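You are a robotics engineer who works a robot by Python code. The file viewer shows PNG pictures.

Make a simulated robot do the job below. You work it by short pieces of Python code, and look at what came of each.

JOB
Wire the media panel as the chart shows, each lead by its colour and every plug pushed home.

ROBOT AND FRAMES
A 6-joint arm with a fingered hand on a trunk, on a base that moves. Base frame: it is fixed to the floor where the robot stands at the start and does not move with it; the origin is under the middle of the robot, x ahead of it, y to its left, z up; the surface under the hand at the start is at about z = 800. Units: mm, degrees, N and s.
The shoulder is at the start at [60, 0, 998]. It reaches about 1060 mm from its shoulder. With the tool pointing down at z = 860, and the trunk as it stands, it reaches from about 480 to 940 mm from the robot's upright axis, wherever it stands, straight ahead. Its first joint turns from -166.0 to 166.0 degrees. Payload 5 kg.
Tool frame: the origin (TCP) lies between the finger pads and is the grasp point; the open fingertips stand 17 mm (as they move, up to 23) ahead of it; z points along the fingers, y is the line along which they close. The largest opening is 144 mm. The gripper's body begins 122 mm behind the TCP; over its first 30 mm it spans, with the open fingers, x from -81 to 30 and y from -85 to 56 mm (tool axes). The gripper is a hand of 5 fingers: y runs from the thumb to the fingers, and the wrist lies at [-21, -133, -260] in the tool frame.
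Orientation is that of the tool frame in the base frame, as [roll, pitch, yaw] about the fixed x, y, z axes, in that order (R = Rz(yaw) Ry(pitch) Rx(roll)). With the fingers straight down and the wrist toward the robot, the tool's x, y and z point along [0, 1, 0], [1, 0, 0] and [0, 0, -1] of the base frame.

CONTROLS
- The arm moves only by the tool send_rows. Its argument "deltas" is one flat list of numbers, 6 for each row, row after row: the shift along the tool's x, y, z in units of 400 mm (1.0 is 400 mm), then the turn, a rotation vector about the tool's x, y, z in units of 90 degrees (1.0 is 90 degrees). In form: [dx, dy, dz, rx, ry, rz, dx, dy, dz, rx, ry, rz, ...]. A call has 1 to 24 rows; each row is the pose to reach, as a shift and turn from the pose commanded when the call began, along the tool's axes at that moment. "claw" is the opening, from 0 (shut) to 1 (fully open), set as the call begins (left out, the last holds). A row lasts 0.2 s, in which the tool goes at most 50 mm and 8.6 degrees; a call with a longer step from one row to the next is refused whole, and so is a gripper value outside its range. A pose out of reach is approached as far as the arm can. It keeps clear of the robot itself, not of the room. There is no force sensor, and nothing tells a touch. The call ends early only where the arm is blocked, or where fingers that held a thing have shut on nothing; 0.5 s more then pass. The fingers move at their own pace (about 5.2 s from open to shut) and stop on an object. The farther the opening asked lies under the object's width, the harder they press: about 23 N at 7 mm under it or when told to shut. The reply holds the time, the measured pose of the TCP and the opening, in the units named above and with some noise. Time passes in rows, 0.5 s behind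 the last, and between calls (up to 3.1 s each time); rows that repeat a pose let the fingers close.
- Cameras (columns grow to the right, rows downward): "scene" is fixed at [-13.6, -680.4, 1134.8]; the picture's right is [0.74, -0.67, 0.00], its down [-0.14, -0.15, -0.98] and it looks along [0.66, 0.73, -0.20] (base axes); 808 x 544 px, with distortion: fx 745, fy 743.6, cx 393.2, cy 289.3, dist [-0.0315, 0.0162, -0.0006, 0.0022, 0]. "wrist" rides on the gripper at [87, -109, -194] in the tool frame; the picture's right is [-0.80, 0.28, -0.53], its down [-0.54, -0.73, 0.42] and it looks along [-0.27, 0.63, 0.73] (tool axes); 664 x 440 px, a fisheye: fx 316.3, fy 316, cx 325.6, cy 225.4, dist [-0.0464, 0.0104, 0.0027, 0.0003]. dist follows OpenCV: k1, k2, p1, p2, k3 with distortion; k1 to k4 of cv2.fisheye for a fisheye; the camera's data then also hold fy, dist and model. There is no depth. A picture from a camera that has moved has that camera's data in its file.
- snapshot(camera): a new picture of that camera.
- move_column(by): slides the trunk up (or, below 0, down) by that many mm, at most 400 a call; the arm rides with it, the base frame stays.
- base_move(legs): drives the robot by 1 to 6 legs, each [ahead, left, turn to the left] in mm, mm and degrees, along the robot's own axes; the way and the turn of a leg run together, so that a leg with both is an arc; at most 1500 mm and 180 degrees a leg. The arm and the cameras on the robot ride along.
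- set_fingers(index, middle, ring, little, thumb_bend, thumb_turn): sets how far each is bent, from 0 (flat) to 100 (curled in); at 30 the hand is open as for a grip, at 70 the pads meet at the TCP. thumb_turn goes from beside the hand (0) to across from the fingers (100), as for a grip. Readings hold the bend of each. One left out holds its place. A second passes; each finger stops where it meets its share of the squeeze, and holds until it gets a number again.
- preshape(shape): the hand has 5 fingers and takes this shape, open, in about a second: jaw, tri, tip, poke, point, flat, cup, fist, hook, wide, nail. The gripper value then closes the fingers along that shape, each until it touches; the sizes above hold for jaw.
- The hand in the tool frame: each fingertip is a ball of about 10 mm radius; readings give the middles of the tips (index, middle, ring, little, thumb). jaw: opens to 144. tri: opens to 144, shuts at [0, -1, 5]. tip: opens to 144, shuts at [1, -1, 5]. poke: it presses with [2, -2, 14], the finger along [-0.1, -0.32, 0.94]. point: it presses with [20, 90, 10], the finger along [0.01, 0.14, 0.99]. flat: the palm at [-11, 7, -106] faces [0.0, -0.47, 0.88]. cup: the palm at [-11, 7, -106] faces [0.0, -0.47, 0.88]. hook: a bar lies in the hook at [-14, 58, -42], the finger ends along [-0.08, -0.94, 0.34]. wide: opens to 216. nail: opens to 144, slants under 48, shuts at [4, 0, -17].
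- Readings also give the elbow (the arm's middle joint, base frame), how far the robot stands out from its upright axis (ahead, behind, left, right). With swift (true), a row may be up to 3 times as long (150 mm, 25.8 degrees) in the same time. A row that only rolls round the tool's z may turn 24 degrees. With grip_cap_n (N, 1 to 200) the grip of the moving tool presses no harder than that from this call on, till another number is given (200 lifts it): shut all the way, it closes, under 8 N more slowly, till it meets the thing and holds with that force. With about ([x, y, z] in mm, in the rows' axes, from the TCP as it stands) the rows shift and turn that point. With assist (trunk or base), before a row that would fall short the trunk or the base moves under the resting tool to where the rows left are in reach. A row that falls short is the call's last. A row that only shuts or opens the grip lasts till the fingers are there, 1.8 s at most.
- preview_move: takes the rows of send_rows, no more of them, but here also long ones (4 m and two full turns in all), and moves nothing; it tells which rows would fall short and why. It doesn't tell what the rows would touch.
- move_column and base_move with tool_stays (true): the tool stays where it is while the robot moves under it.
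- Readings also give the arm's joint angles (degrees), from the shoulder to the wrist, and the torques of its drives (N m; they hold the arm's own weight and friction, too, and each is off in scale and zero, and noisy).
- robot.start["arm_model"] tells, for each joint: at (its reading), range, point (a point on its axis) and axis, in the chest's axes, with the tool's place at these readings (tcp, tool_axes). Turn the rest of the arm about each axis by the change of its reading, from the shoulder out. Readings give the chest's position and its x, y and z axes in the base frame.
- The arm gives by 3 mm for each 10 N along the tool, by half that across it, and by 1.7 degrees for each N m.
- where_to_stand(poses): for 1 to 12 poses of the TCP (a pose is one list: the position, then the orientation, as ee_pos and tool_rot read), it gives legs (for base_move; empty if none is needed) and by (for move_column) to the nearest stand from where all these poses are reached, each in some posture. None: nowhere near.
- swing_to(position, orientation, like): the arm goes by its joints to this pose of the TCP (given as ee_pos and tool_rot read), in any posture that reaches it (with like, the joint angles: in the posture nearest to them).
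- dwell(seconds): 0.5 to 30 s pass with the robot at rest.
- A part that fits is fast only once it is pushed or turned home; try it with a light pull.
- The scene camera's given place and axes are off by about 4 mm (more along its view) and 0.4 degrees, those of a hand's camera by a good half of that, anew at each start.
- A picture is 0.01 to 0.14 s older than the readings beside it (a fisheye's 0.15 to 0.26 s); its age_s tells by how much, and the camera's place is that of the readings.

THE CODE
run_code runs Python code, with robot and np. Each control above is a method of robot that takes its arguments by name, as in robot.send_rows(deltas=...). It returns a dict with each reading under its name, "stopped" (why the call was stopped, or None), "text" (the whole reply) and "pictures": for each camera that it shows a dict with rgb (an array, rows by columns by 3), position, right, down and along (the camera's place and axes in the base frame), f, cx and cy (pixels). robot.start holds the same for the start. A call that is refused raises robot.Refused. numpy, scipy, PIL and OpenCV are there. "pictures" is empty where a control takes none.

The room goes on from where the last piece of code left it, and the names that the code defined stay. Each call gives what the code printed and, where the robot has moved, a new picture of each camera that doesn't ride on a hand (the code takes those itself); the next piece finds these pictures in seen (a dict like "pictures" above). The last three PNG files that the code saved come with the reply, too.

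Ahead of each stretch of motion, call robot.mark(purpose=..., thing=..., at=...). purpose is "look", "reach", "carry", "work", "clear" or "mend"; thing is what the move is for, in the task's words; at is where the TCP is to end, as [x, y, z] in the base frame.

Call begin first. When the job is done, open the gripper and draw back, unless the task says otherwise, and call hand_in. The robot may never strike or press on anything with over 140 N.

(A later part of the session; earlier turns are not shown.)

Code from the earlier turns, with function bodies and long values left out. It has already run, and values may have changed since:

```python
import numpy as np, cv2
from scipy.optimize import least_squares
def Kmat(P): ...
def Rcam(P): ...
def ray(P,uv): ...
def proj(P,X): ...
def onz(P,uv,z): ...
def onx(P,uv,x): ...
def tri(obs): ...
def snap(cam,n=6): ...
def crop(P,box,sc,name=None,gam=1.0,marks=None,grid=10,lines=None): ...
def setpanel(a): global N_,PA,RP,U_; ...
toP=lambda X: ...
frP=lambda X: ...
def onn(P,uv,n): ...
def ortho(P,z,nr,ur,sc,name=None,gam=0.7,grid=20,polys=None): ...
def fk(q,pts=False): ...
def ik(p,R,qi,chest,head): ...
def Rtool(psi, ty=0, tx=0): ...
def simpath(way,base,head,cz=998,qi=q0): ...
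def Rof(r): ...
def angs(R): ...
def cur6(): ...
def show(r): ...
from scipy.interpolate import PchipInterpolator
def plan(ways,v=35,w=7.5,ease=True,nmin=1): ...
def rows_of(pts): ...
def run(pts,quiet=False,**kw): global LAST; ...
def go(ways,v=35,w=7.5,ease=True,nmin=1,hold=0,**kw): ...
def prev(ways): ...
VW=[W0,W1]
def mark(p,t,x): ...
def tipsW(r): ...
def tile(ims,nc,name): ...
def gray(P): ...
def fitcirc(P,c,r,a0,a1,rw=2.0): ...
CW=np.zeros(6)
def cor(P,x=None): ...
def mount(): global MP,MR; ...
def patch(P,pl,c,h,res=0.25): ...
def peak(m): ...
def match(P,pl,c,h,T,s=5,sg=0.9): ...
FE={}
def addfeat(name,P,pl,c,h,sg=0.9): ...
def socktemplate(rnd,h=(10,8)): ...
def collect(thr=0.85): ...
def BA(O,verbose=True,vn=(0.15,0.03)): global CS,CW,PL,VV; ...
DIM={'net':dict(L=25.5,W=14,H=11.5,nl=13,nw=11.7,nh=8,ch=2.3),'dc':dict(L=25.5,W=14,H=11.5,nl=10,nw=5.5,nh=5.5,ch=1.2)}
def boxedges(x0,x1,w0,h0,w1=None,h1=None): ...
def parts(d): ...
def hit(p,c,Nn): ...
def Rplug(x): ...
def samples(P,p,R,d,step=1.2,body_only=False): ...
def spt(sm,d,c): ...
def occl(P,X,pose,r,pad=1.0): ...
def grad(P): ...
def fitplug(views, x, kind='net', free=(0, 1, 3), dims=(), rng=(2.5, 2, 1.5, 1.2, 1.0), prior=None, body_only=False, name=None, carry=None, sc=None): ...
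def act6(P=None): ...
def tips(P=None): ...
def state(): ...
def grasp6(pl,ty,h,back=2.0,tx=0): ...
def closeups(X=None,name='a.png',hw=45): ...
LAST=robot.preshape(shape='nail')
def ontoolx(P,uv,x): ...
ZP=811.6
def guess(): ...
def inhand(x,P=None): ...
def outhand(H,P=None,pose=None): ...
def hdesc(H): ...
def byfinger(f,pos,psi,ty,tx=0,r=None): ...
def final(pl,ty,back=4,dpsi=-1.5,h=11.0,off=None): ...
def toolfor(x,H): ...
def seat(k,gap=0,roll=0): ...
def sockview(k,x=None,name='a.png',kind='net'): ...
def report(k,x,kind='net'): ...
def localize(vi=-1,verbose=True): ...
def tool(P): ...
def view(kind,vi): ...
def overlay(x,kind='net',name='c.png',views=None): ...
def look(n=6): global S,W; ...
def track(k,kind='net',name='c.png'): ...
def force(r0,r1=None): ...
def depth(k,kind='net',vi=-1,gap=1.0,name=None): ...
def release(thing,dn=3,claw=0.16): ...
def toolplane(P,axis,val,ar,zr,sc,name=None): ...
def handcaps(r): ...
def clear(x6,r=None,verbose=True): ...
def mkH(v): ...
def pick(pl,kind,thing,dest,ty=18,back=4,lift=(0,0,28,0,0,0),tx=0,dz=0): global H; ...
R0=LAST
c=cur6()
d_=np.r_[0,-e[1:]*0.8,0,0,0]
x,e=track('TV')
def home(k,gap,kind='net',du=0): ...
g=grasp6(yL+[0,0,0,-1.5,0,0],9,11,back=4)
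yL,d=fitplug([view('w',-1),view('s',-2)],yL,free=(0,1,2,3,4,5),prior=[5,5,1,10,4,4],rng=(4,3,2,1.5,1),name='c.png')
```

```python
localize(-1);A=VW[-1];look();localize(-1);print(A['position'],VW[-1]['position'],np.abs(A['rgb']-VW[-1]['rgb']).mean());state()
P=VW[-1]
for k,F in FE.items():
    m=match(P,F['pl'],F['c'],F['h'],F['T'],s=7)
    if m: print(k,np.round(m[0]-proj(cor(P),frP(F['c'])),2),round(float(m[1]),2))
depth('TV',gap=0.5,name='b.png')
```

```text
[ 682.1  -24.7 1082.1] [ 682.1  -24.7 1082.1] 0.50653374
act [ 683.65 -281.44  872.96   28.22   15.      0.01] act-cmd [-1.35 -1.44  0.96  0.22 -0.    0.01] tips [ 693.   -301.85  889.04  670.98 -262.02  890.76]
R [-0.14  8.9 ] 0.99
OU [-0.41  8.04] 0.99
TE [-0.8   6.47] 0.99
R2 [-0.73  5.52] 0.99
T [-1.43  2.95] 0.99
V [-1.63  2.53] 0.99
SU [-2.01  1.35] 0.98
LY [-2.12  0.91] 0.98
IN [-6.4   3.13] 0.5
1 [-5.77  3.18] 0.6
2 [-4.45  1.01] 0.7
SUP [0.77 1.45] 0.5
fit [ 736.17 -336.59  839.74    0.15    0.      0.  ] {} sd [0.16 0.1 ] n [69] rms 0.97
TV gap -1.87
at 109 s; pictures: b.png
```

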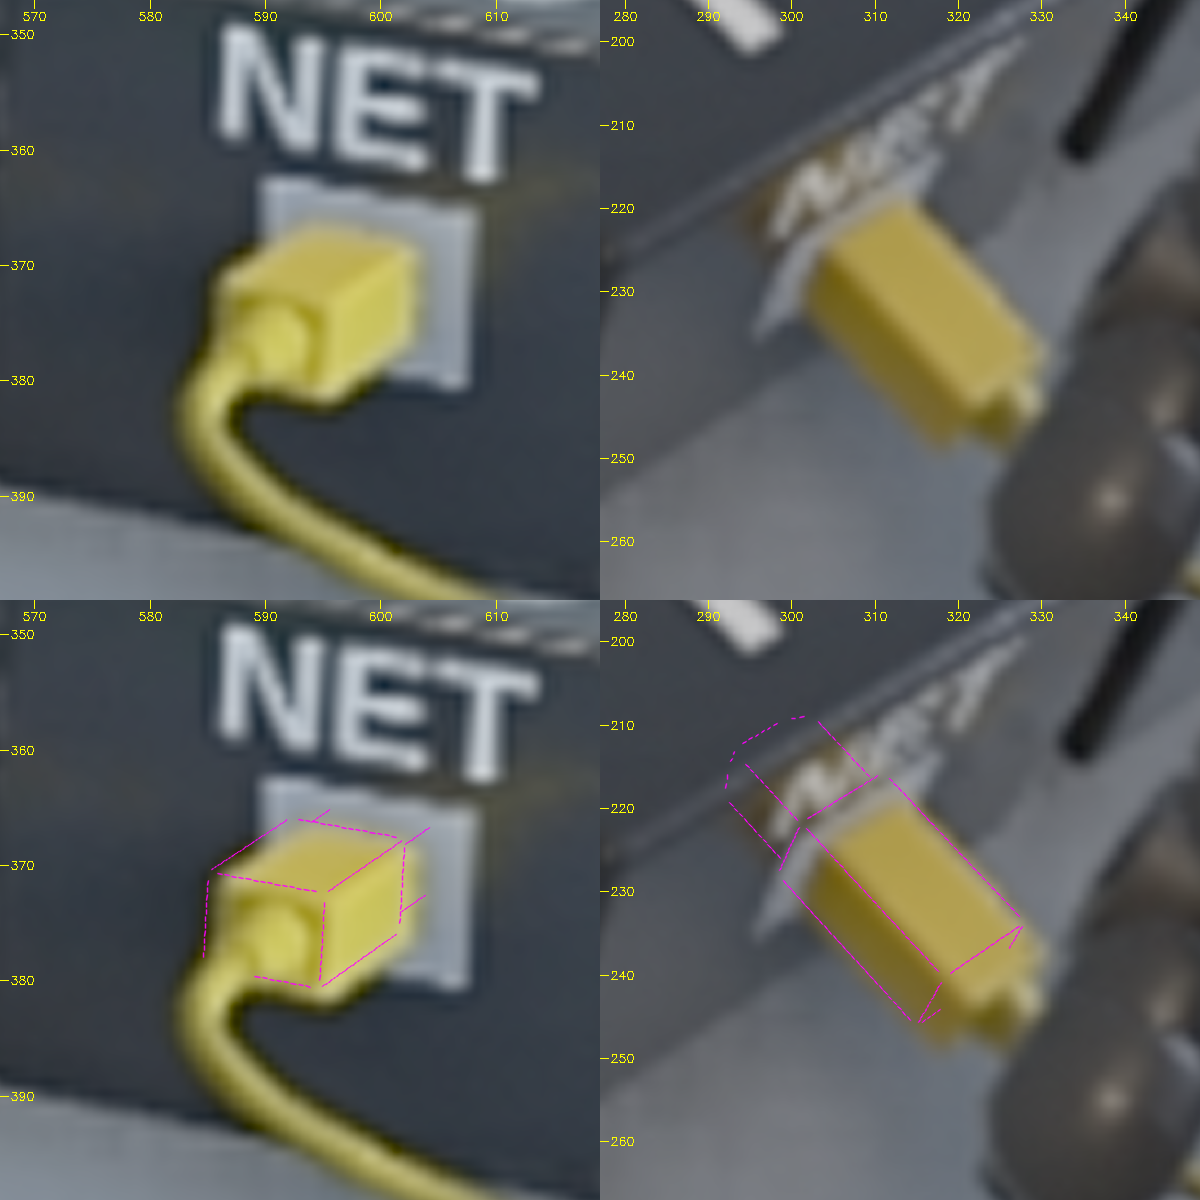

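```python
def localize(vi=-1,verbose=True):
    P=VW[vi];L=[]
    for k,F in FE.items():
        if F['pl']!='top':continue
        m=match(P,'top',F['c'],F['h'],F['T'],s=3)
        if not(m and m[1]>0.85): m=match(P,'top',F['c'],F['h'],F['T'],s=8)
        if m and m[1]>0.88:L.append((k,m[0]))
    P['dv']=np.zeros(6)
    if L:
        X=frP([FE[k]['c'] for k,_ in L]);uv=np.array([u for _,u in L]);sg=np.array([.7]*3+[.2]*3) if len(L)>=4 else np.array([.5]*3+[.08]*3)
        s=least_squares(lambda v:np.r_[((proj(cor(P,CW+v),X)-uv)/0.2).ravel(),v/sg],np.zeros(6),loss='soft_l1',f_scale=2);P['dv']=s.x
        if verbose: print('loc',[k for k,_ in L],s.x,'res',round(float(np.sqrt((s.fun[:-6]**2).mean())*.2),2))
def plan(ways,v=35,w=7.5,ease=True,nmin=1):
    W=np.array([cur6()]+[np.r_[x,np.zeros(6-len(x))] for x in ways],float)
    cost=lambda D:np.maximum(np.linalg.norm(D[:,:3],axis=1)/v,np.linalg.norm(D[:,3:],axis=1)/w)+1e-6
    s=np.r_[0,np.cumsum(cost(np.diff(W,axis=0)))]
    f=PchipInterpolator(s,W);t=np.linspace(0,s[-1],400);D=f(t)
    L=np.r_[0,np.cumsum(cost(np.diff(D,axis=0)))];n=max(nmin,1)
    while True:
        k=np.arange(n);sp=np.minimum(1,np.minimum((k+1)/2.5,(n-k-(0.7 if v>10 else 0))/2.5)) if ease else np.ones(n)
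        if sp.sum()>=L[-1]-1e-3:break
        n+=1
    return f(np.interp(np.cumsum(sp)/sp.sum()*L[-1],L,t))
localize(-1);depth('TV',gap=0.5)
yL,d=fitplug([view('w',-1),view('s',-1)],[660.3,-200.2,ZP,65,0,0],free=(0,1,2,3),rng=(3,2,1.5,1))
g=grasp6(yL+[0,0,0,-1.5,0,0],9,11,back=4)
go([g+[3,-12,42,-5,1,0],g+[0.5,1.8,10,0,0,0]],v=28);look();state()
yL,d=fitplug([view('w',-1),view('s',-1)],yL,free=(0,1,2,3),prior=[5,5,.5,10,2,3],name='c.png');print(final(yL,9)-cur6());closeups(tips().mean(0),hw=70)
```

```text
loc ['R', 'OU', 'TE', 'R2', 'T', 'V', 'SU', 'LY'] [-0.75 -0.95  1.8  -0.26 -0.25 -1.24] res 0.1
fit [ 737.93 -339.14  839.74    0.15    0.      0.  ] {} sd [0.19 0.11] n [72] rms 1.07
TV gap -3.63
fit [ 659.74 -201.26  811.78   65.27    0.      0.  ] {} sd [0.06 0.09 0.12 0.25] n [77, 103] rms 0.79
stopped None t 110.4 meas [ 657.44 -205.44  811.5 ] [64.11  8.7   0.  ] cmd [ 659.18 -204.33  809.6    63.77    9.      0.  ] w 23.9
  idx [2.8, 22.4, -15.9] thumb [2.7, -23.1, -17.7] q [-9.4, -6.9, 0.0, 127.4, -24.8, 26.9, 33.3] tau [0.86, -15.91, 0.13, -14.33, -0.36, -2.22, 0.11] cz 882.6
act [ 660.57 -206.38  811.81   63.63    9.25   -0.3 ] act-cmd [ 1.39 -2.04  2.21 -0.14  0.25 -0.3 ] tips [ 680.66 -216.1   828.07  639.71 -196.24  829.59]
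fit [ 659.4  -200.56  811.81   64.52    0.      0.  ] {} sd [0.11 0.14 0.16 0.39] n [63, 71] rms 0.64
[ -2.3    0.96 -10.7   -0.75   0.     0.  ]
at 110 s; pictures: scene, c.png, a.png
```

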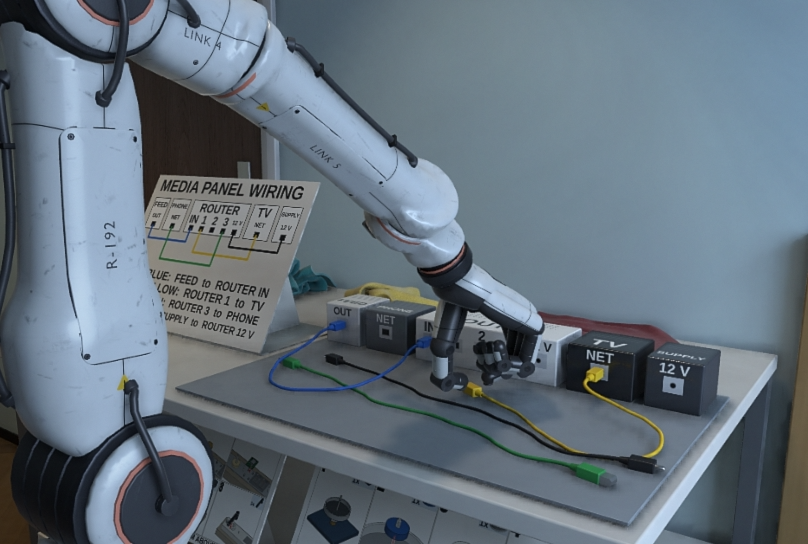

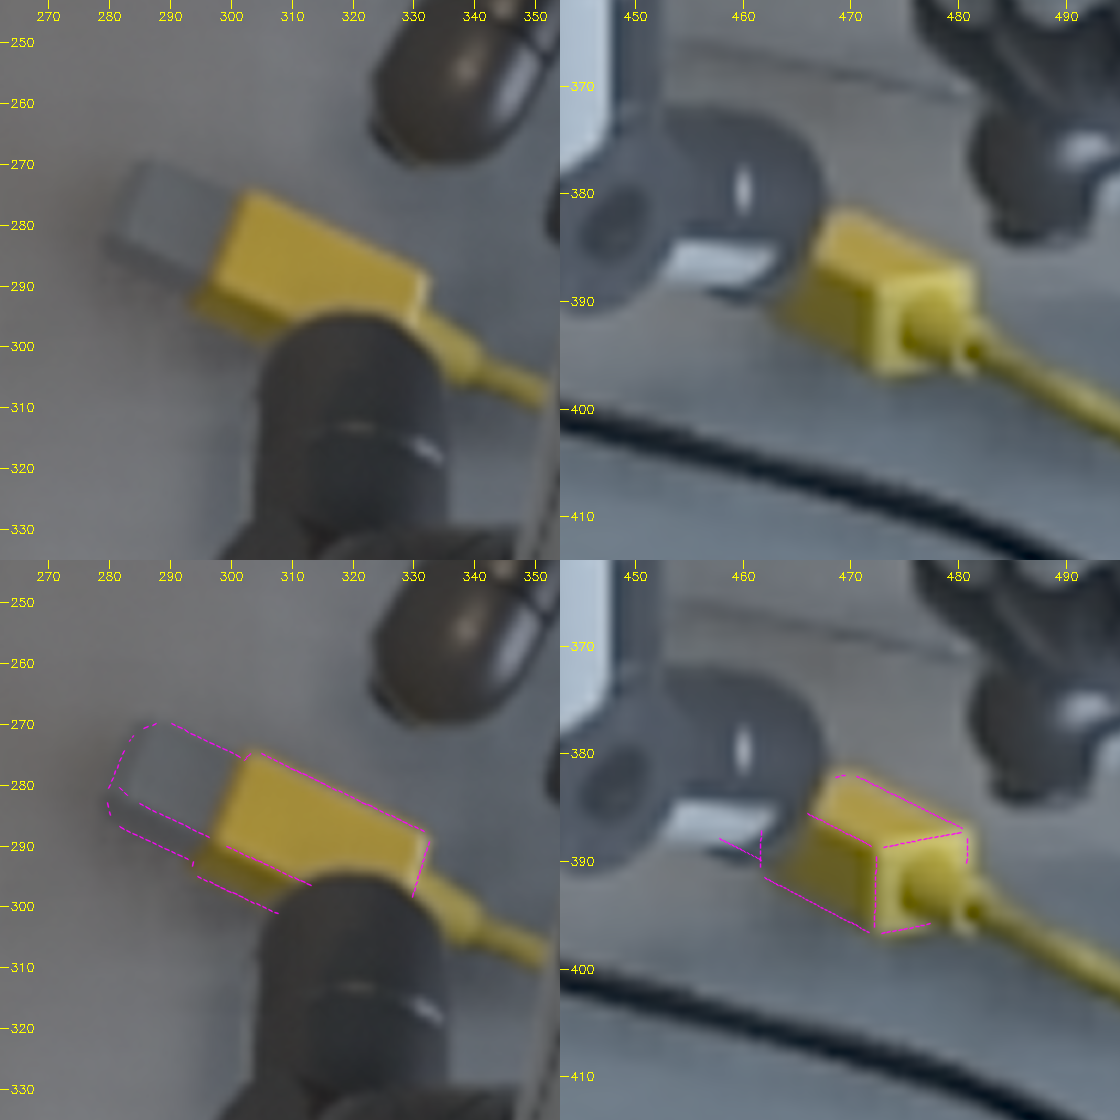

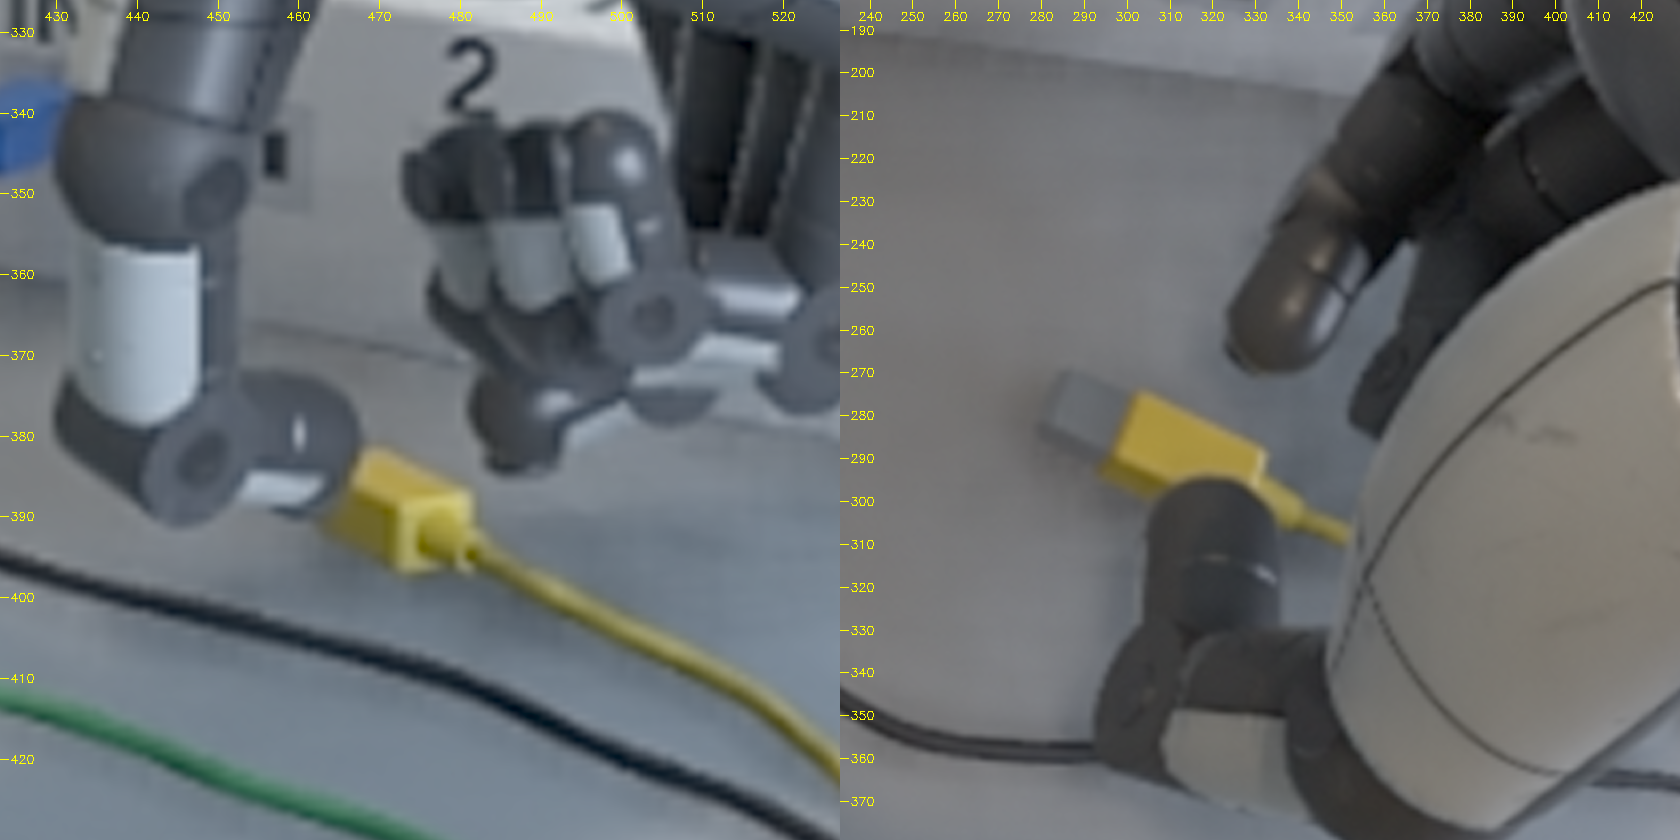

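```python
for xx in(-9,-11): print('IP -x face',ontoolx(view('s',-1),(448,383),xx),'rim bottom',ontoolx(view('s',-1),(446,391.3),xx),'+x face',ontoolx(view('w',-1),(301.5,346),xx+23))
x=pick(yL,'net','yellow lead, left plug to ROUTER 1',(730,-123,828),ty=9,lift=(4,6,28,-6,0,0))
```

```text
IP -x face [ -9.   -50.59 -23.17] rim bottom [ -9.   -52.25 -11.67] +x face [ 14.   -57.77 -33.45]
IP -x face [-11.   -51.96 -24.39] rim bottom [-11.   -53.61 -12.91] +x face [ 12.   -56.32 -29.  ]
grasp [ 656.88 -203.38  798.3    63.02    9.      0.  ]
stopped None t 113.6 meas [ 655.48 -205.02  798.4 ] [63.21  9.    0.  ] cmd [ 656.88 -203.38  798.3    63.02    9.      0.  ] w 9.8
  idx [3.9, 14.3, -16.5] thumb [2.8, -17.1, -17.9] q [-9.9, -6.4, 0.0, 128.6, -27.8, 25.3, 38.2] tau [0.03, -14.77, 0.15, -12.6, -0.46, -1.69, -0.01] cz 882.6
act [ 656.96 -204.39  799.31   63.28    8.93   -0.04] act-cmd [ 0.08 -1.02  1.01  0.26 -0.07 -0.04] tips [ 670.31 -209.66  816.22  641.67 -196.71  817.41]
fit [ 657.37 -200.23  811.93   63.03   -0.26   -0.72] {} sd [0.23 0.31 0.5  1.04 1.48 1.21] n [40] rms 0.51
inhand [  5.82  -1.5  -11.86  -0.25  -9.19  -0.72]
stopped None t 115.1 meas [ 658.99 -197.39  827.7 ] [57.08  9.1  -0.2 ] cmd [ 660.88 -197.38  826.3    57.02    9.      0.  ] w 10.0
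  idx [5.8, 13.7, -17.0] thumb [3.0, -17.7, -18.7] q [-13.1, -7.7, 0.0, 125.7, -36.7, 33.6, 48.8] tau [0.41, -15.48, -0.14, -14.82, -0.69, -2.05, 0.03] cz 882.6
act [ 660.51 -198.45  827.69   57.09    9.08    0.  ] act-cmd [-0.38 -1.08  1.39  0.07  0.08  0.  ] tips [ 673.66 -203.34  845.39  645.65 -188.83  846.63]
fit [ 661.75 -193.62  840.38   55.9    -0.72   -0.62] {} sd [0.22 0.25 0.46 1.15 1.66 1.05] n [45] rms 1.19
inhand [  6.67  -1.58 -11.78  -1.22  -9.8   -0.81]
at 115 s; pictures: scene, c.png
```

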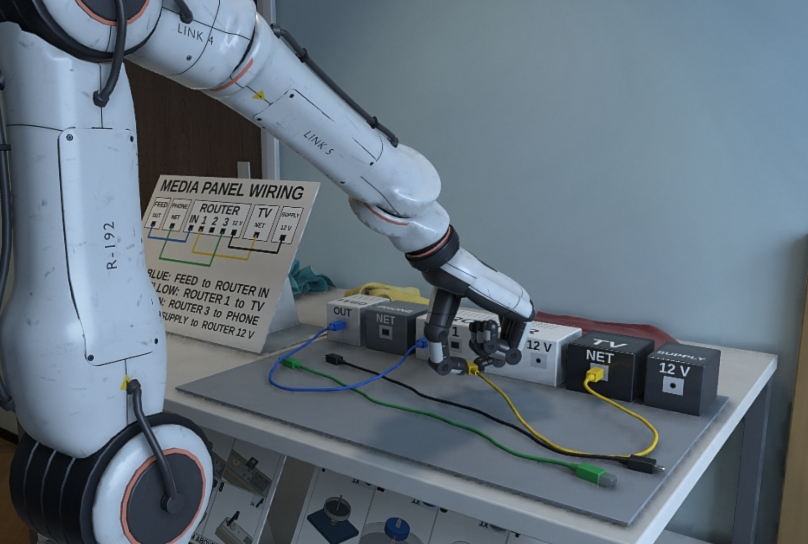

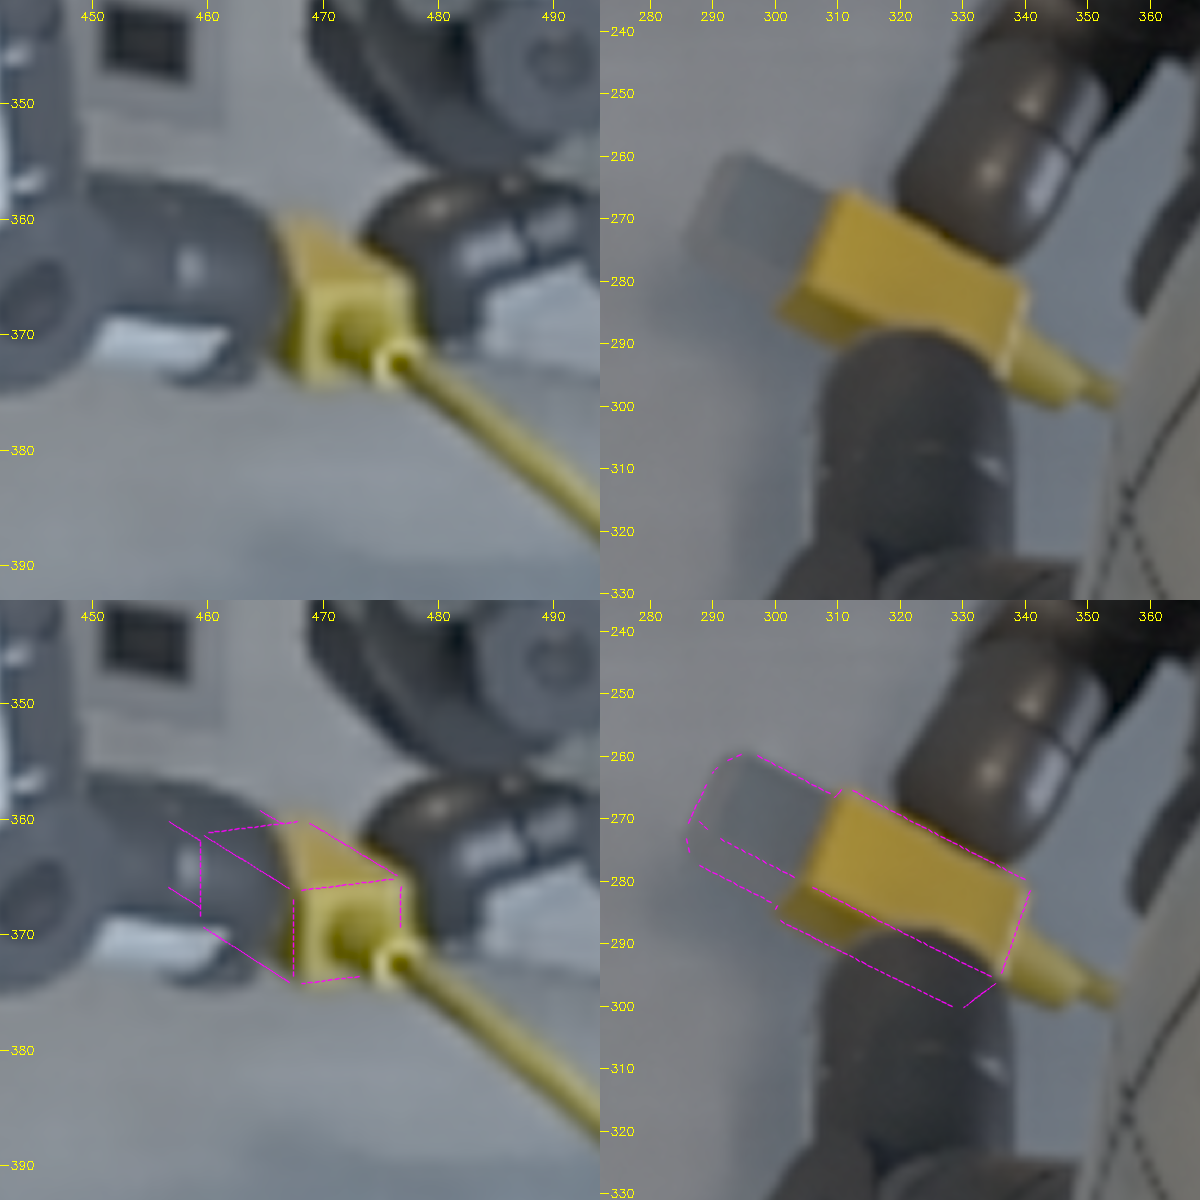

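```python
x,d=fitplug([view('w',-1),view('s',-1)],x,free=range(6),prior=[2,2,1,5,2,3],name='b.png');H=inhand(x);print(hdesc(H))
def neigh(x6,k,r,nail=True):
    R=RP.T@Rtool(*x6[3:6]);h=np.array(r['fingertips'][4]);i=np.array(r['fingertips'][0]);s=seat(k)[:3]
    ip=h+([-1.2,-30.3,-9] if nail else [0,-13,-27.5])
    def dist(p):
        q=np.clip(p,s-[12.5,7,5.75],s+[12.5,7,5.75]);d1=np.linalg.norm(p-q)
        t=np.clip(s[0]-12.5-p[0],0,10);d2=np.linalg.norm(p-(s-[12.5+t,0,0]))-(4.2-.18*t);return min(d1,d2)
    d1=min(dist(x6[:3]+R@(h+t*(ip-h)))-11.2 for t in np.linspace(0,1,15))
    ax=np.array([23,-6,-6.]);ax/=np.linalg.norm(ax);e1=np.cross(ax,[0,0,1]);e1/=np.linalg.norm(e1);e2=np.cross(ax,e1)
    d2=min(dist(x6[:3]+R@(ip+a*ax+11.8*(np.cos(t)*e1+np.sin(t)*e2))) for a in np.linspace(-12,12,9) for t in np.linspace(0,6.28,24))
    pts=[(i,9.5),(i+[1,21,-4.5],12),(np.array([9,57,-48]),12)] if nail else [(i,9.5),(i+[3,11,-19],12),(np.array([10,40,-38]),12),(h,11),(ip,13)]
    d3=min(746.6-(x6[:3]+R@p)[0]-rr for p,rr in pts)
    return np.array([d1,d2,d3])
rr={'fingertips':[[5,13.2,-16],0,0,0,[3,-17,-18.2]]}
for yaw in(0,4,7,10,14):
    out=[]
    for roll in(0,3,5,8,11):
        g_=None
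        for gap in np.arange(25,-0.5,-.5):
            s=seat('1',gap,roll);s[3]=yaw;s[1]-=np.tan(np.radians(yaw))*(12.4+gap)
            if neigh(toolfor(s,H),'IN',rr).min()<=0.01: break
            g_=gap
        out.append(g_)
    print(yaw,out)
```

```text
fit [ 661.79 -193.9   840.75   58.58    0.93   -1.21] {} sd [0.18 0.2  0.26 0.88 1.35 1.06] n [39, 37] rms 0.73
[  6.53  -1.4  -12.18   1.5   -8.15  -0.97]
0 [np.float64(17.5), np.float64(15.5), np.float64(13.5), np.float64(1.0), np.float64(0.0)]
4 [np.float64(14.0), np.float64(12.0), np.float64(9.5), np.float64(0.0), np.float64(0.0)]
7 [np.float64(11.5), np.float64(9.0), np.float64(6.5), np.float64(3.5), np.float64(3.5)]
10 [np.float64(8.5), np.float64(6.5), np.float64(6.5), np.float64(7.0), np.float64(7.0)]
14 [np.float64(10.0), np.float64(10.5), np.float64(11.0), np.float64(11.0), np.float64(11.5)]
at 115 s; pictures: b.png
```

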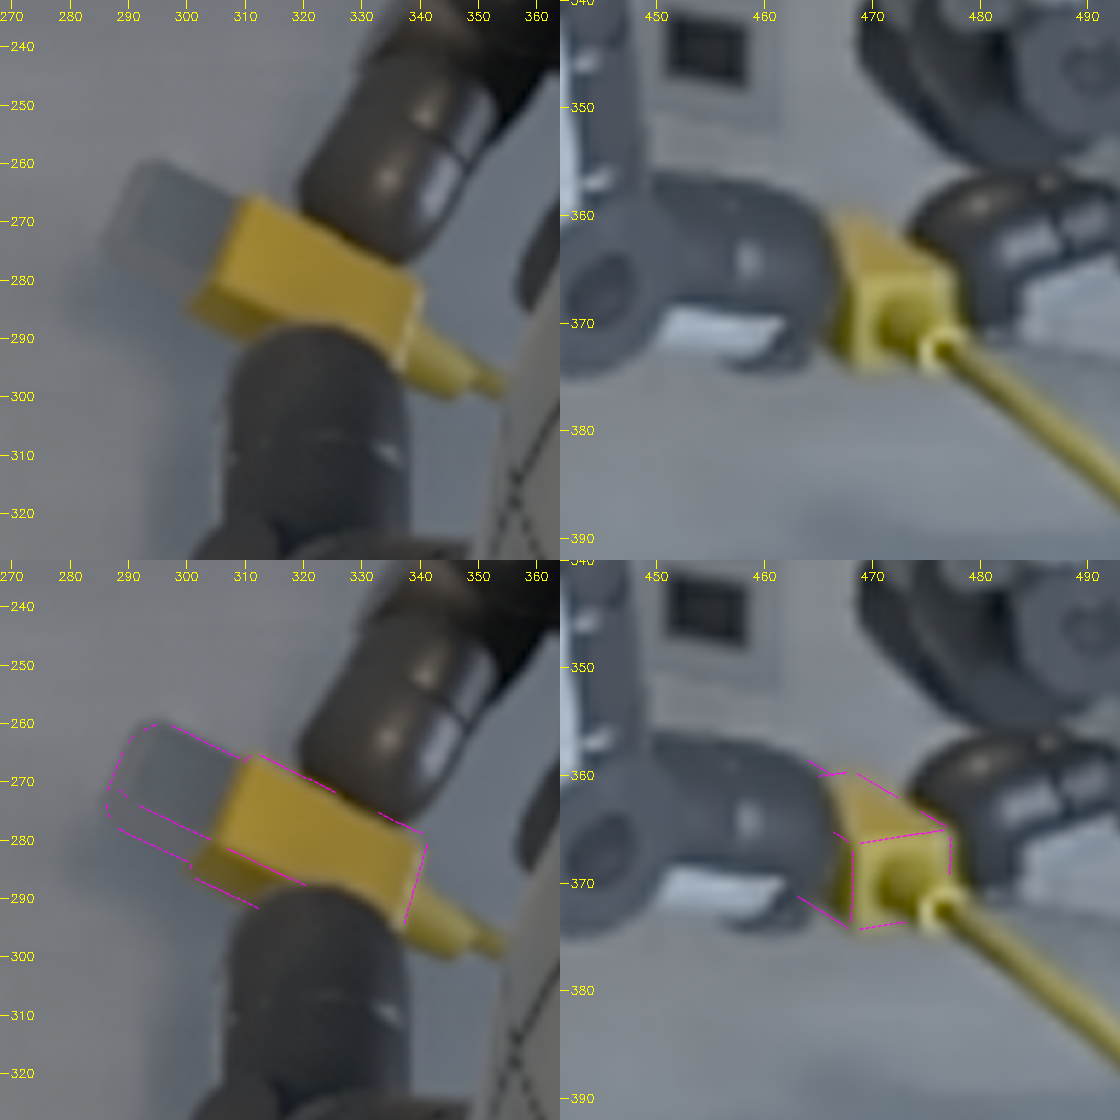

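```python
H=mkH([6.4,-1.4,-12.0,1.5,-8.7,-0.3])
def target(k,gap,yaw=0,roll=0):
    s=seat(k,gap,roll);s[3]=yaw;s[1]-=np.tan(np.radians(yaw))*min(12.4+gap,26);return s
pre=toolfor(target('1',13.6+14,3.5,5),H);print(pre)
go([(672,-150,834,25,9,2),pre+[0,2,0,0,0,0]],v=22,claw=0,grip_cap_n=16);look();localize(-1);state();x,e=track('1');R0=LAST;print(neigh(act6(),'IN',LAST));closeups(x[:3]+[8,18,0],hw=55)
```

```text
[ 702.06 -123.75  826.84    2.01    8.56    5.53]
stopped None t 117.6 meas [ 702.21 -122.98  827.4 ] [2.03 8.24 5.64] cmd [ 702.06 -121.75  826.84    2.01    8.56    5.53] w 8.7
  idx [3.7, 12.0, -15.6] thumb [2.8, -16.7, -17.8] q [-30.9, 15.0, 0.0, 97.5, -59.2, 86.9, 96.0] tau [0.53, -24.82, -0.03, -12.74, -1.81, -0.55, 0.05] cz 882.6
loc ['R', 'OU', 'TE', 'R2'] [-0.89  0.77 -1.32  0.05  0.12 -0.08] res 0.06
act [ 702.41 -122.33  826.97    2.09    8.4     5.67] act-cmd [ 0.34 -0.58  0.14  0.08 -0.16  0.15] tips [ 704.28 -135.79  841.68  702.03 -107.5   846.55]
fit [ 707.23 -121.98  839.94    2.65   -0.07    5.18] {} sd [0.16 0.21 0.31 0.75 0.7  0.85] n [47] rms 0.81
inhand [  6.66  -1.45 -12.04   0.56  -8.52  -0.41]
plug [ 707.23 -121.98  839.94    2.65   -0.07    5.18] tip - socket [-13.5    1.06   0.17] centre - seat [-26.97  -0.14   0.2 ]
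[ 7.75  8.41 28.06]
at 118 s; pictures: scene, c.png, a.png
```

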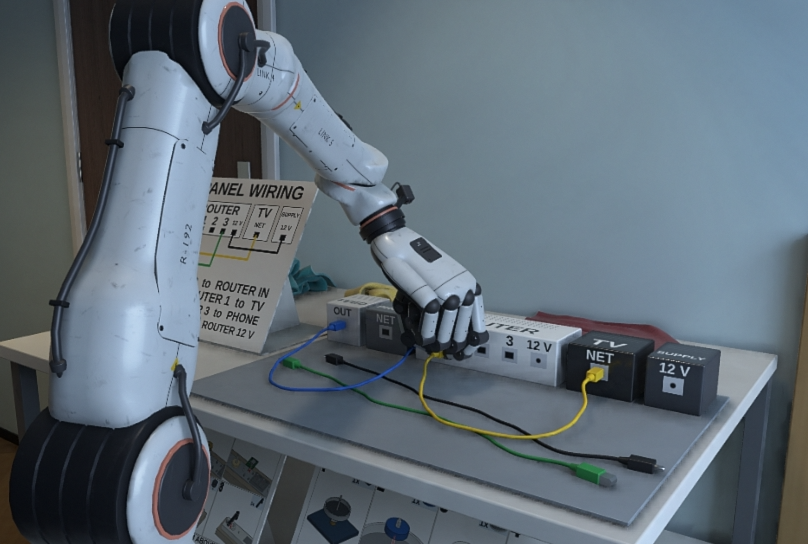

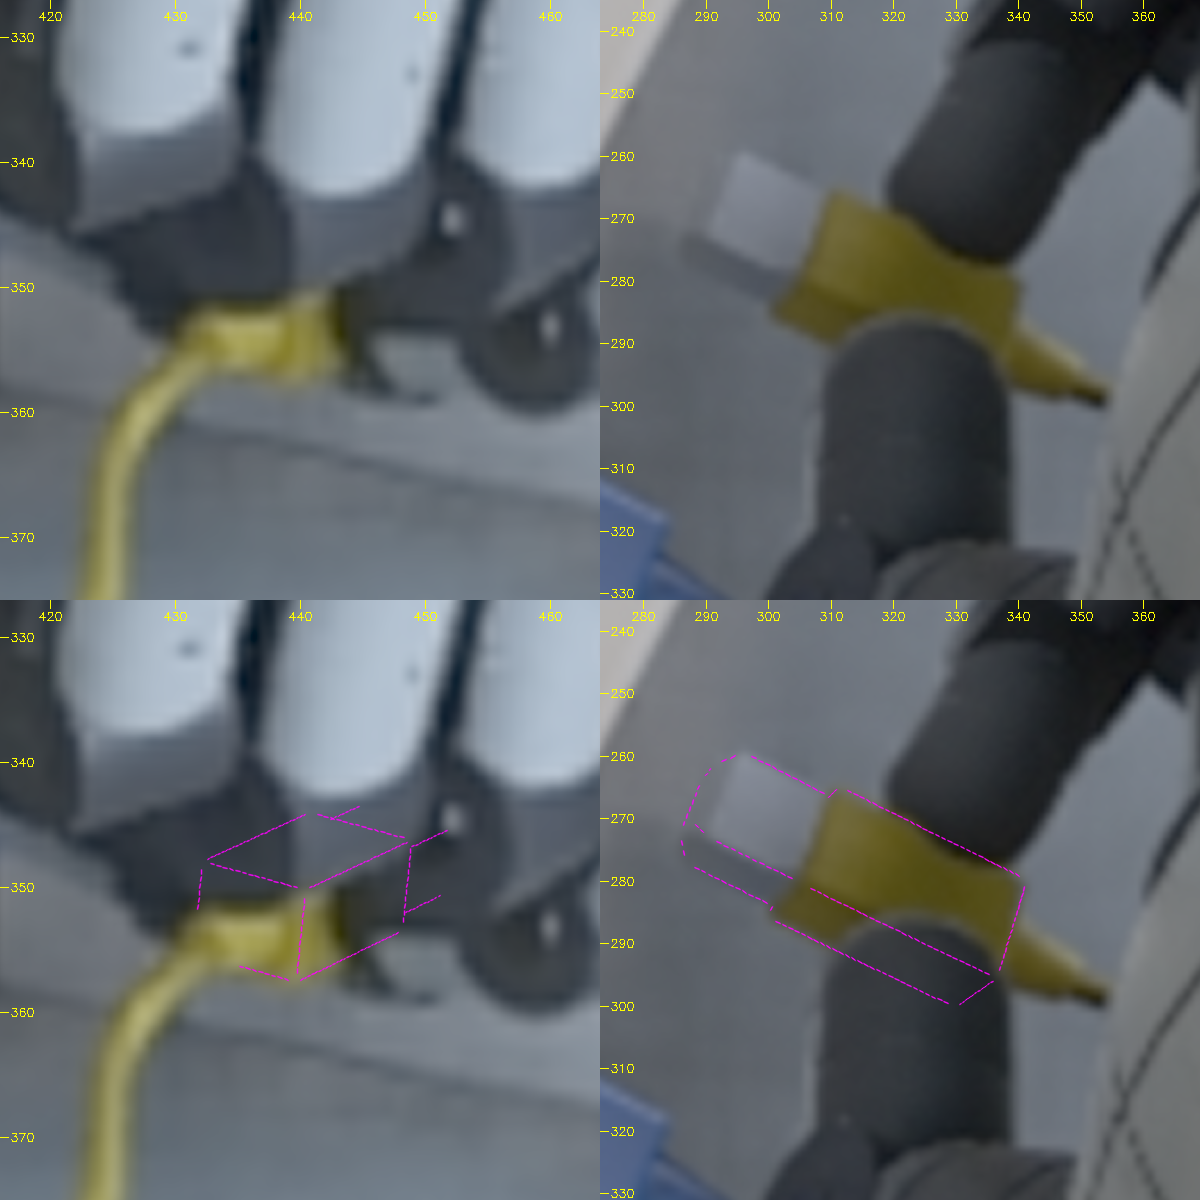

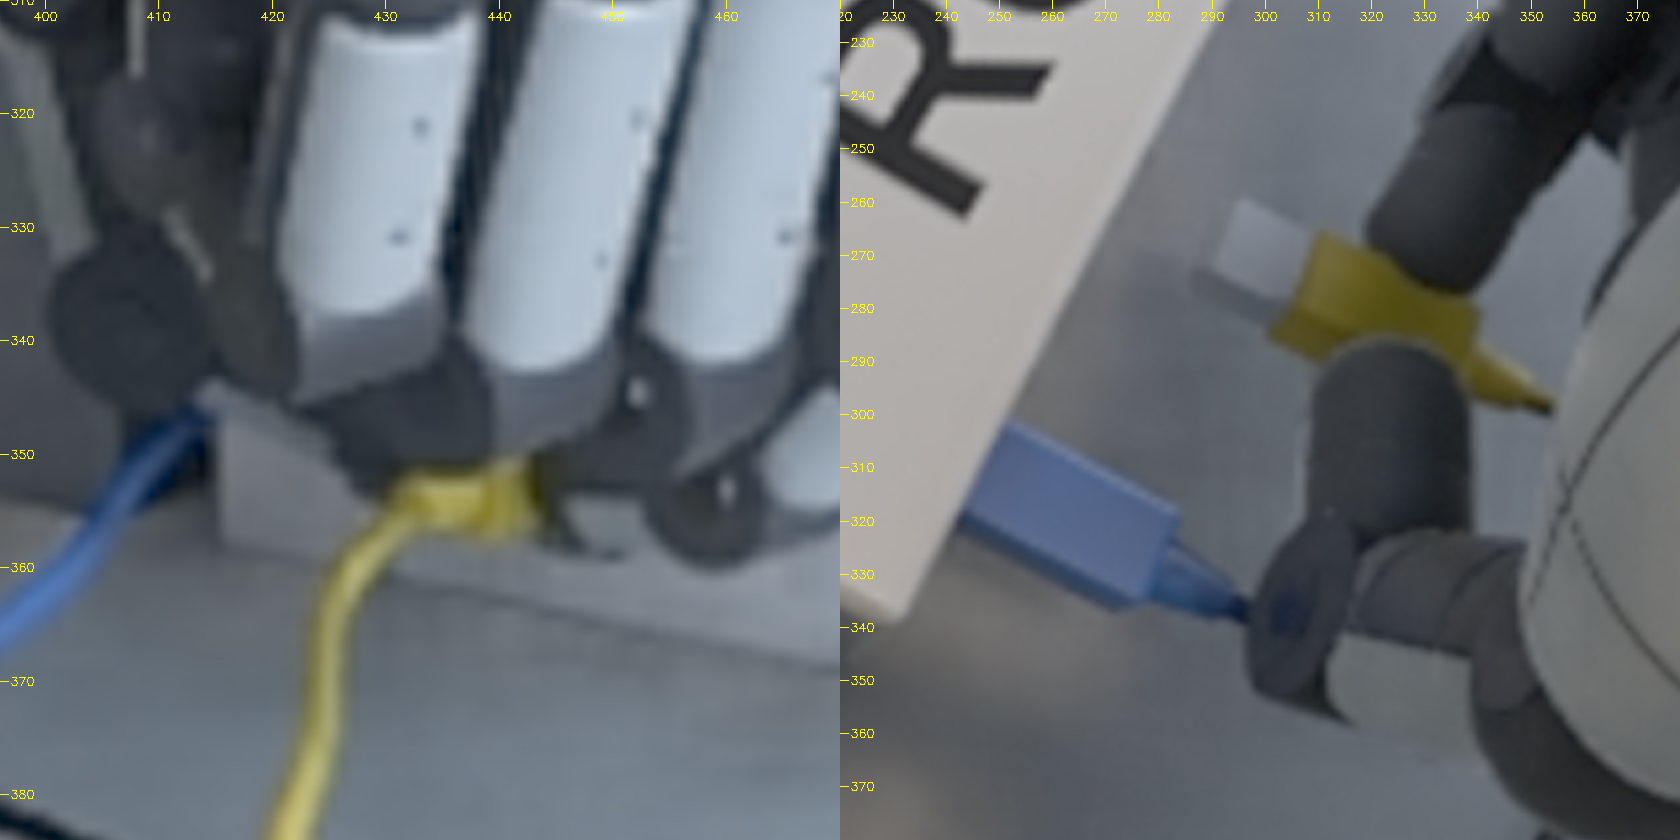

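```python
def about(d,c=None):
    c=cur6() if c is None else c;d=np.array(d,float);n=c+d
    n[:3]=c[:3]+d[:3]+RP.T@(Rtool(*c[3:])-Rtool(*n[3:]))@H[0];return n
mark('work','yellow lead, plug into ROUTER 1',cur6()+[29,0,0,0,0,0])
go([about([13,-0.9,-0.2,0.5,0,0.5])],v=8);look();state();x,e=track('1');print(neigh(act6(),'IN',LAST));force(R0);R0=LAST
assert np.abs(e[1:]).max()<1.6
d_=np.r_[0,-e[1:]*0.8,0,0,0];run([about(d_*.7+[1.5,0,0,0,0,0]),about(d_+[4,0,0,0,0,.2]),about(d_+[6.5,0,0,0,0,.8]),about(d_+[8.5,0,0,0,0,1.5])]);look();state();x,e=track('1');force(R0);print(neigh(act6(),'IN',LAST));closeups(x[:3]+[8,18,0],hw=55)
```

```text
stopped None t 118.8 meas [ 713.52 -122.78  826.  ] [2.58 8.64 5.73] cmd [ 715.06 -122.58  826.64    2.51    8.56    6.03] w 8.7
  idx [4.5, 13.9, -16.2] thumb [2.8, -16.7, -17.8] q [-30.2, 16.4, 0.0, 95.7, -58.9, 86.1, 95.2] tau [-0.35, -24.73, 0.06, -13.05, -2.03, -0.62, 0.1] cz 882.6
act [ 715.33 -123.96  826.08    2.69    8.76    5.82] act-cmd [ 0.27 -1.38 -0.56  0.18  0.2  -0.2 ] tips [ 718.04 -139.38  841.28  714.7  -109.19  845.7 ]
fit [ 720.38 -123.14  838.93    2.52    0.25    6.39] {} sd [0.14 0.19 0.3  0.7  0.69 1.29] n [50] rms 0.78
inhand [  6.96  -1.89 -11.8   -0.14  -8.5    0.55]
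plug [ 720.38 -123.14  838.93    2.52    0.25    6.39] tip - socket [-0.35 -0.16 -0.69] centre - seat [-13.82  -1.3   -0.81]
[ 2.3   2.94 14.79]
force on world (n,u,z) [0.38 0.27 0.67]
stopped None t 120.1 meas [ 721.74 -123.55  827.7 ] [2.55 8.87 7.31] cmd [ 723.55 -122.12  827.19    2.51    8.56    7.53] w 9.1
  idx [5.5, 13.7, -16.4] thumb [3.0, -15.8, -18.7] q [-29.3, 17.0, 0.0, 94.4, -57.2, 85.5, 94.3] tau [0.49, -25.01, 0.3, -14.0, -2.03, -1.34, 0.17] cz 882.6
act [ 722.6  -123.49  827.47    2.58    8.91    7.41] act-cmd [-0.94 -1.37  0.28  0.07  0.35 -0.11] tips [ 726.21 -139.13  842.62  722.08 -110.27  848.29]
fit [ 727.03 -123.34  840.35    4.1     0.36    6.71] {} sd [1.99 0.22 0.3  0.64 0.68 0.98] n [18] rms 0.84
inhand [  6.35  -1.61 -11.94   1.58  -8.74  -0.45]
plug [ 727.03 -123.34  840.35    4.1     0.36    6.71] tip - socket [6.27 0.35 0.78] centre - seat [-7.17 -1.5   0.62]
force on world (n,u,z) [ 3.04  0.34 -0.77]
[1.75 3.67 7.14]
at 120 s; pictures: scene, c.png, a.png
```

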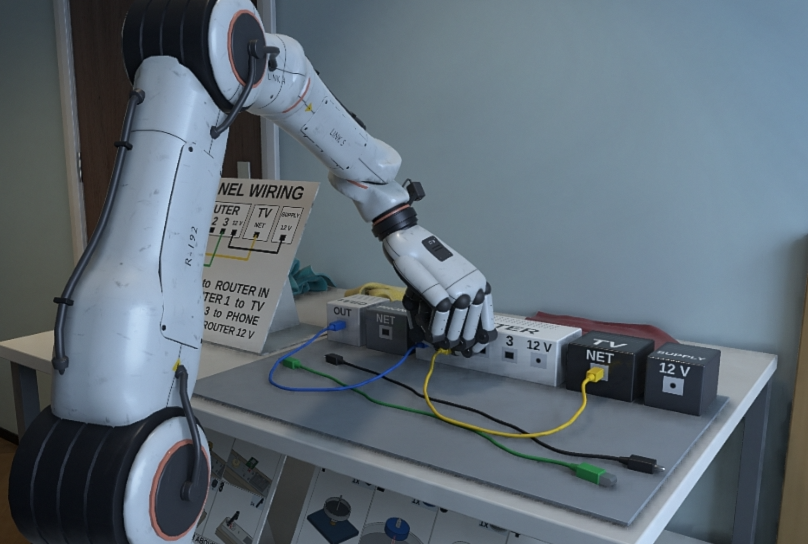

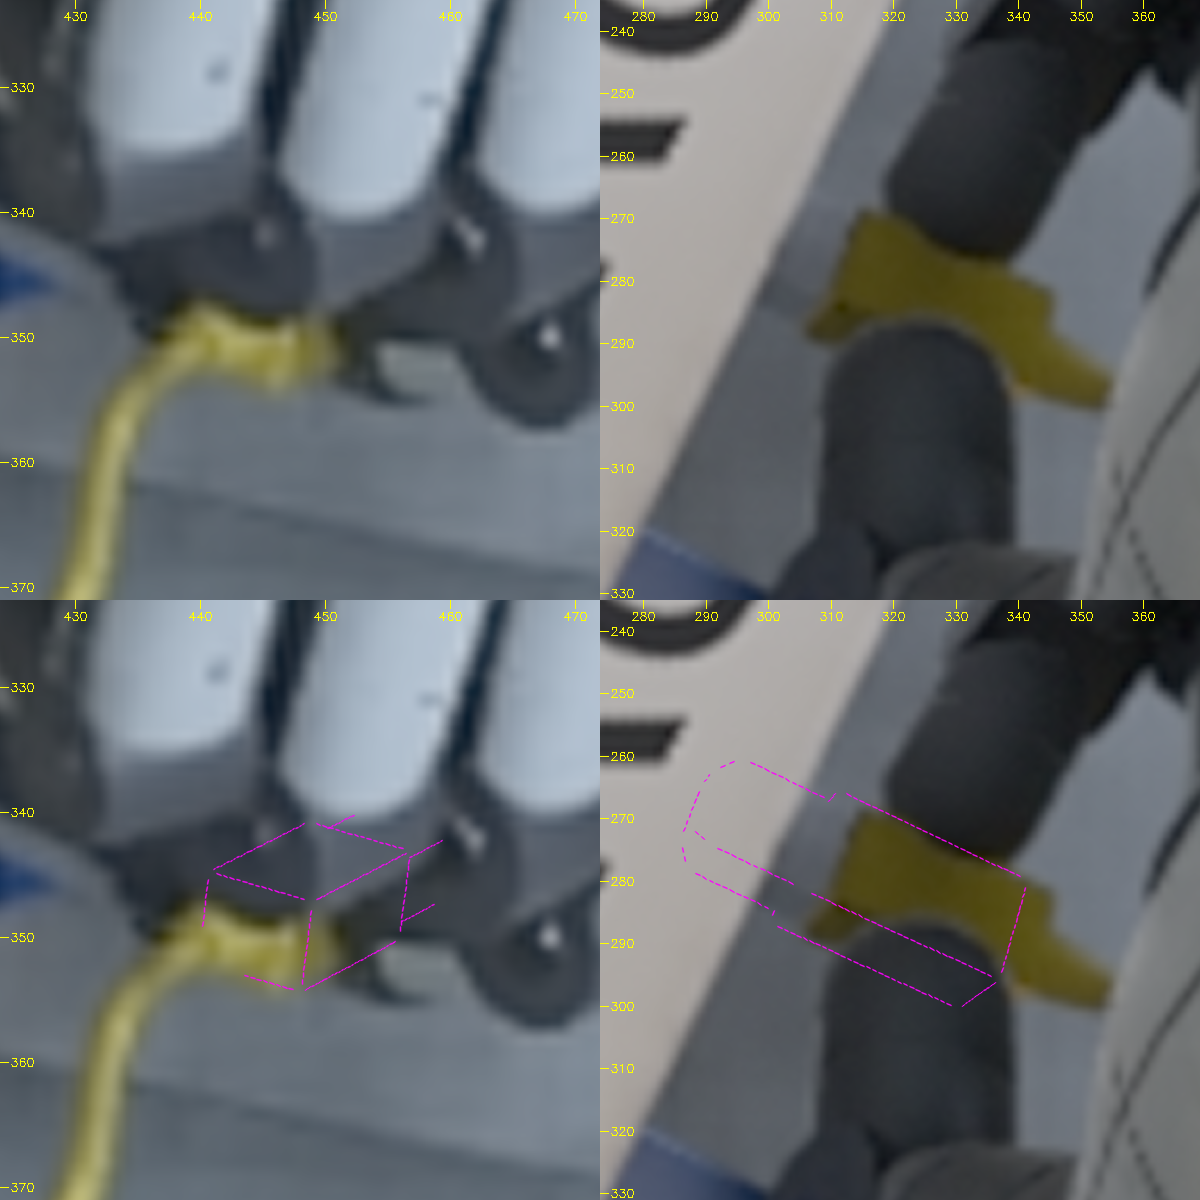

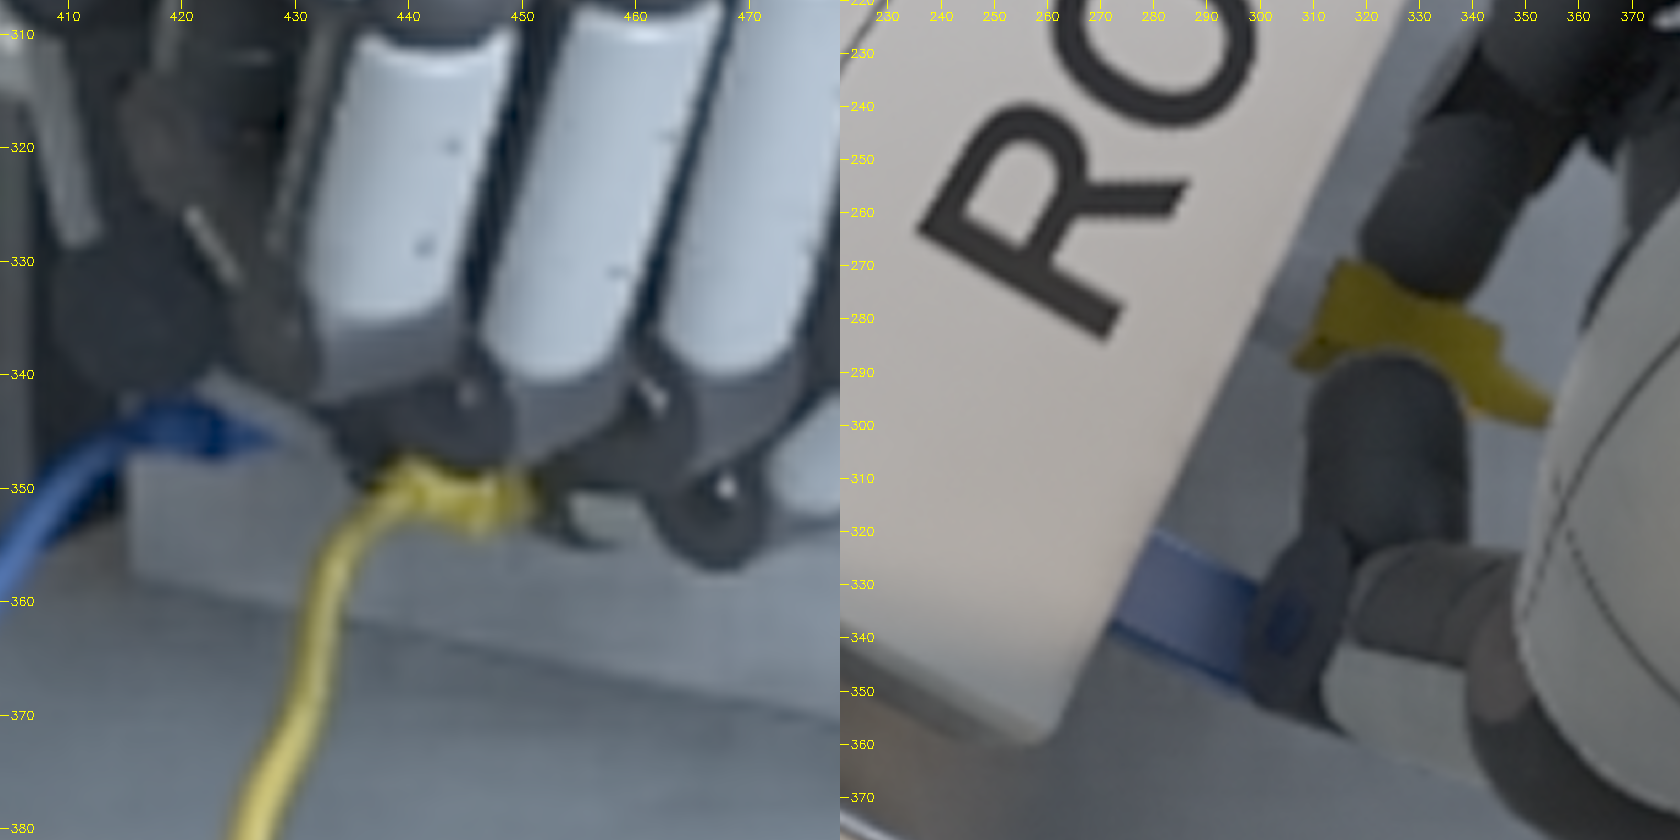

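```python
import inspect
look();state()
closeups(FE['1']['c']+[-16,0,0],hw=42)
print(DIM)
```

```text
act [ 722.6  -123.49  827.47    2.58    8.91    7.41] act-cmd [-0.94 -1.37  0.28  0.07  0.35 -0.11] tips [ 726.21 -139.13  842.62  722.08 -110.27  848.29]
{'net': {'L': 24.6, 'W': 13.4, 'H': 11.0, 'nl': 13.6, 'nw': 11.7, 'nh': 8, 'ch': 2.3}, 'dc': {'L': 24.4, 'W': 13.4, 'H': 11.0, 'nl': 11.2, 'nw': 5.5, 'nh': 5.5, 'ch': 1.2}}
at 120 s; pictures: a.png
```

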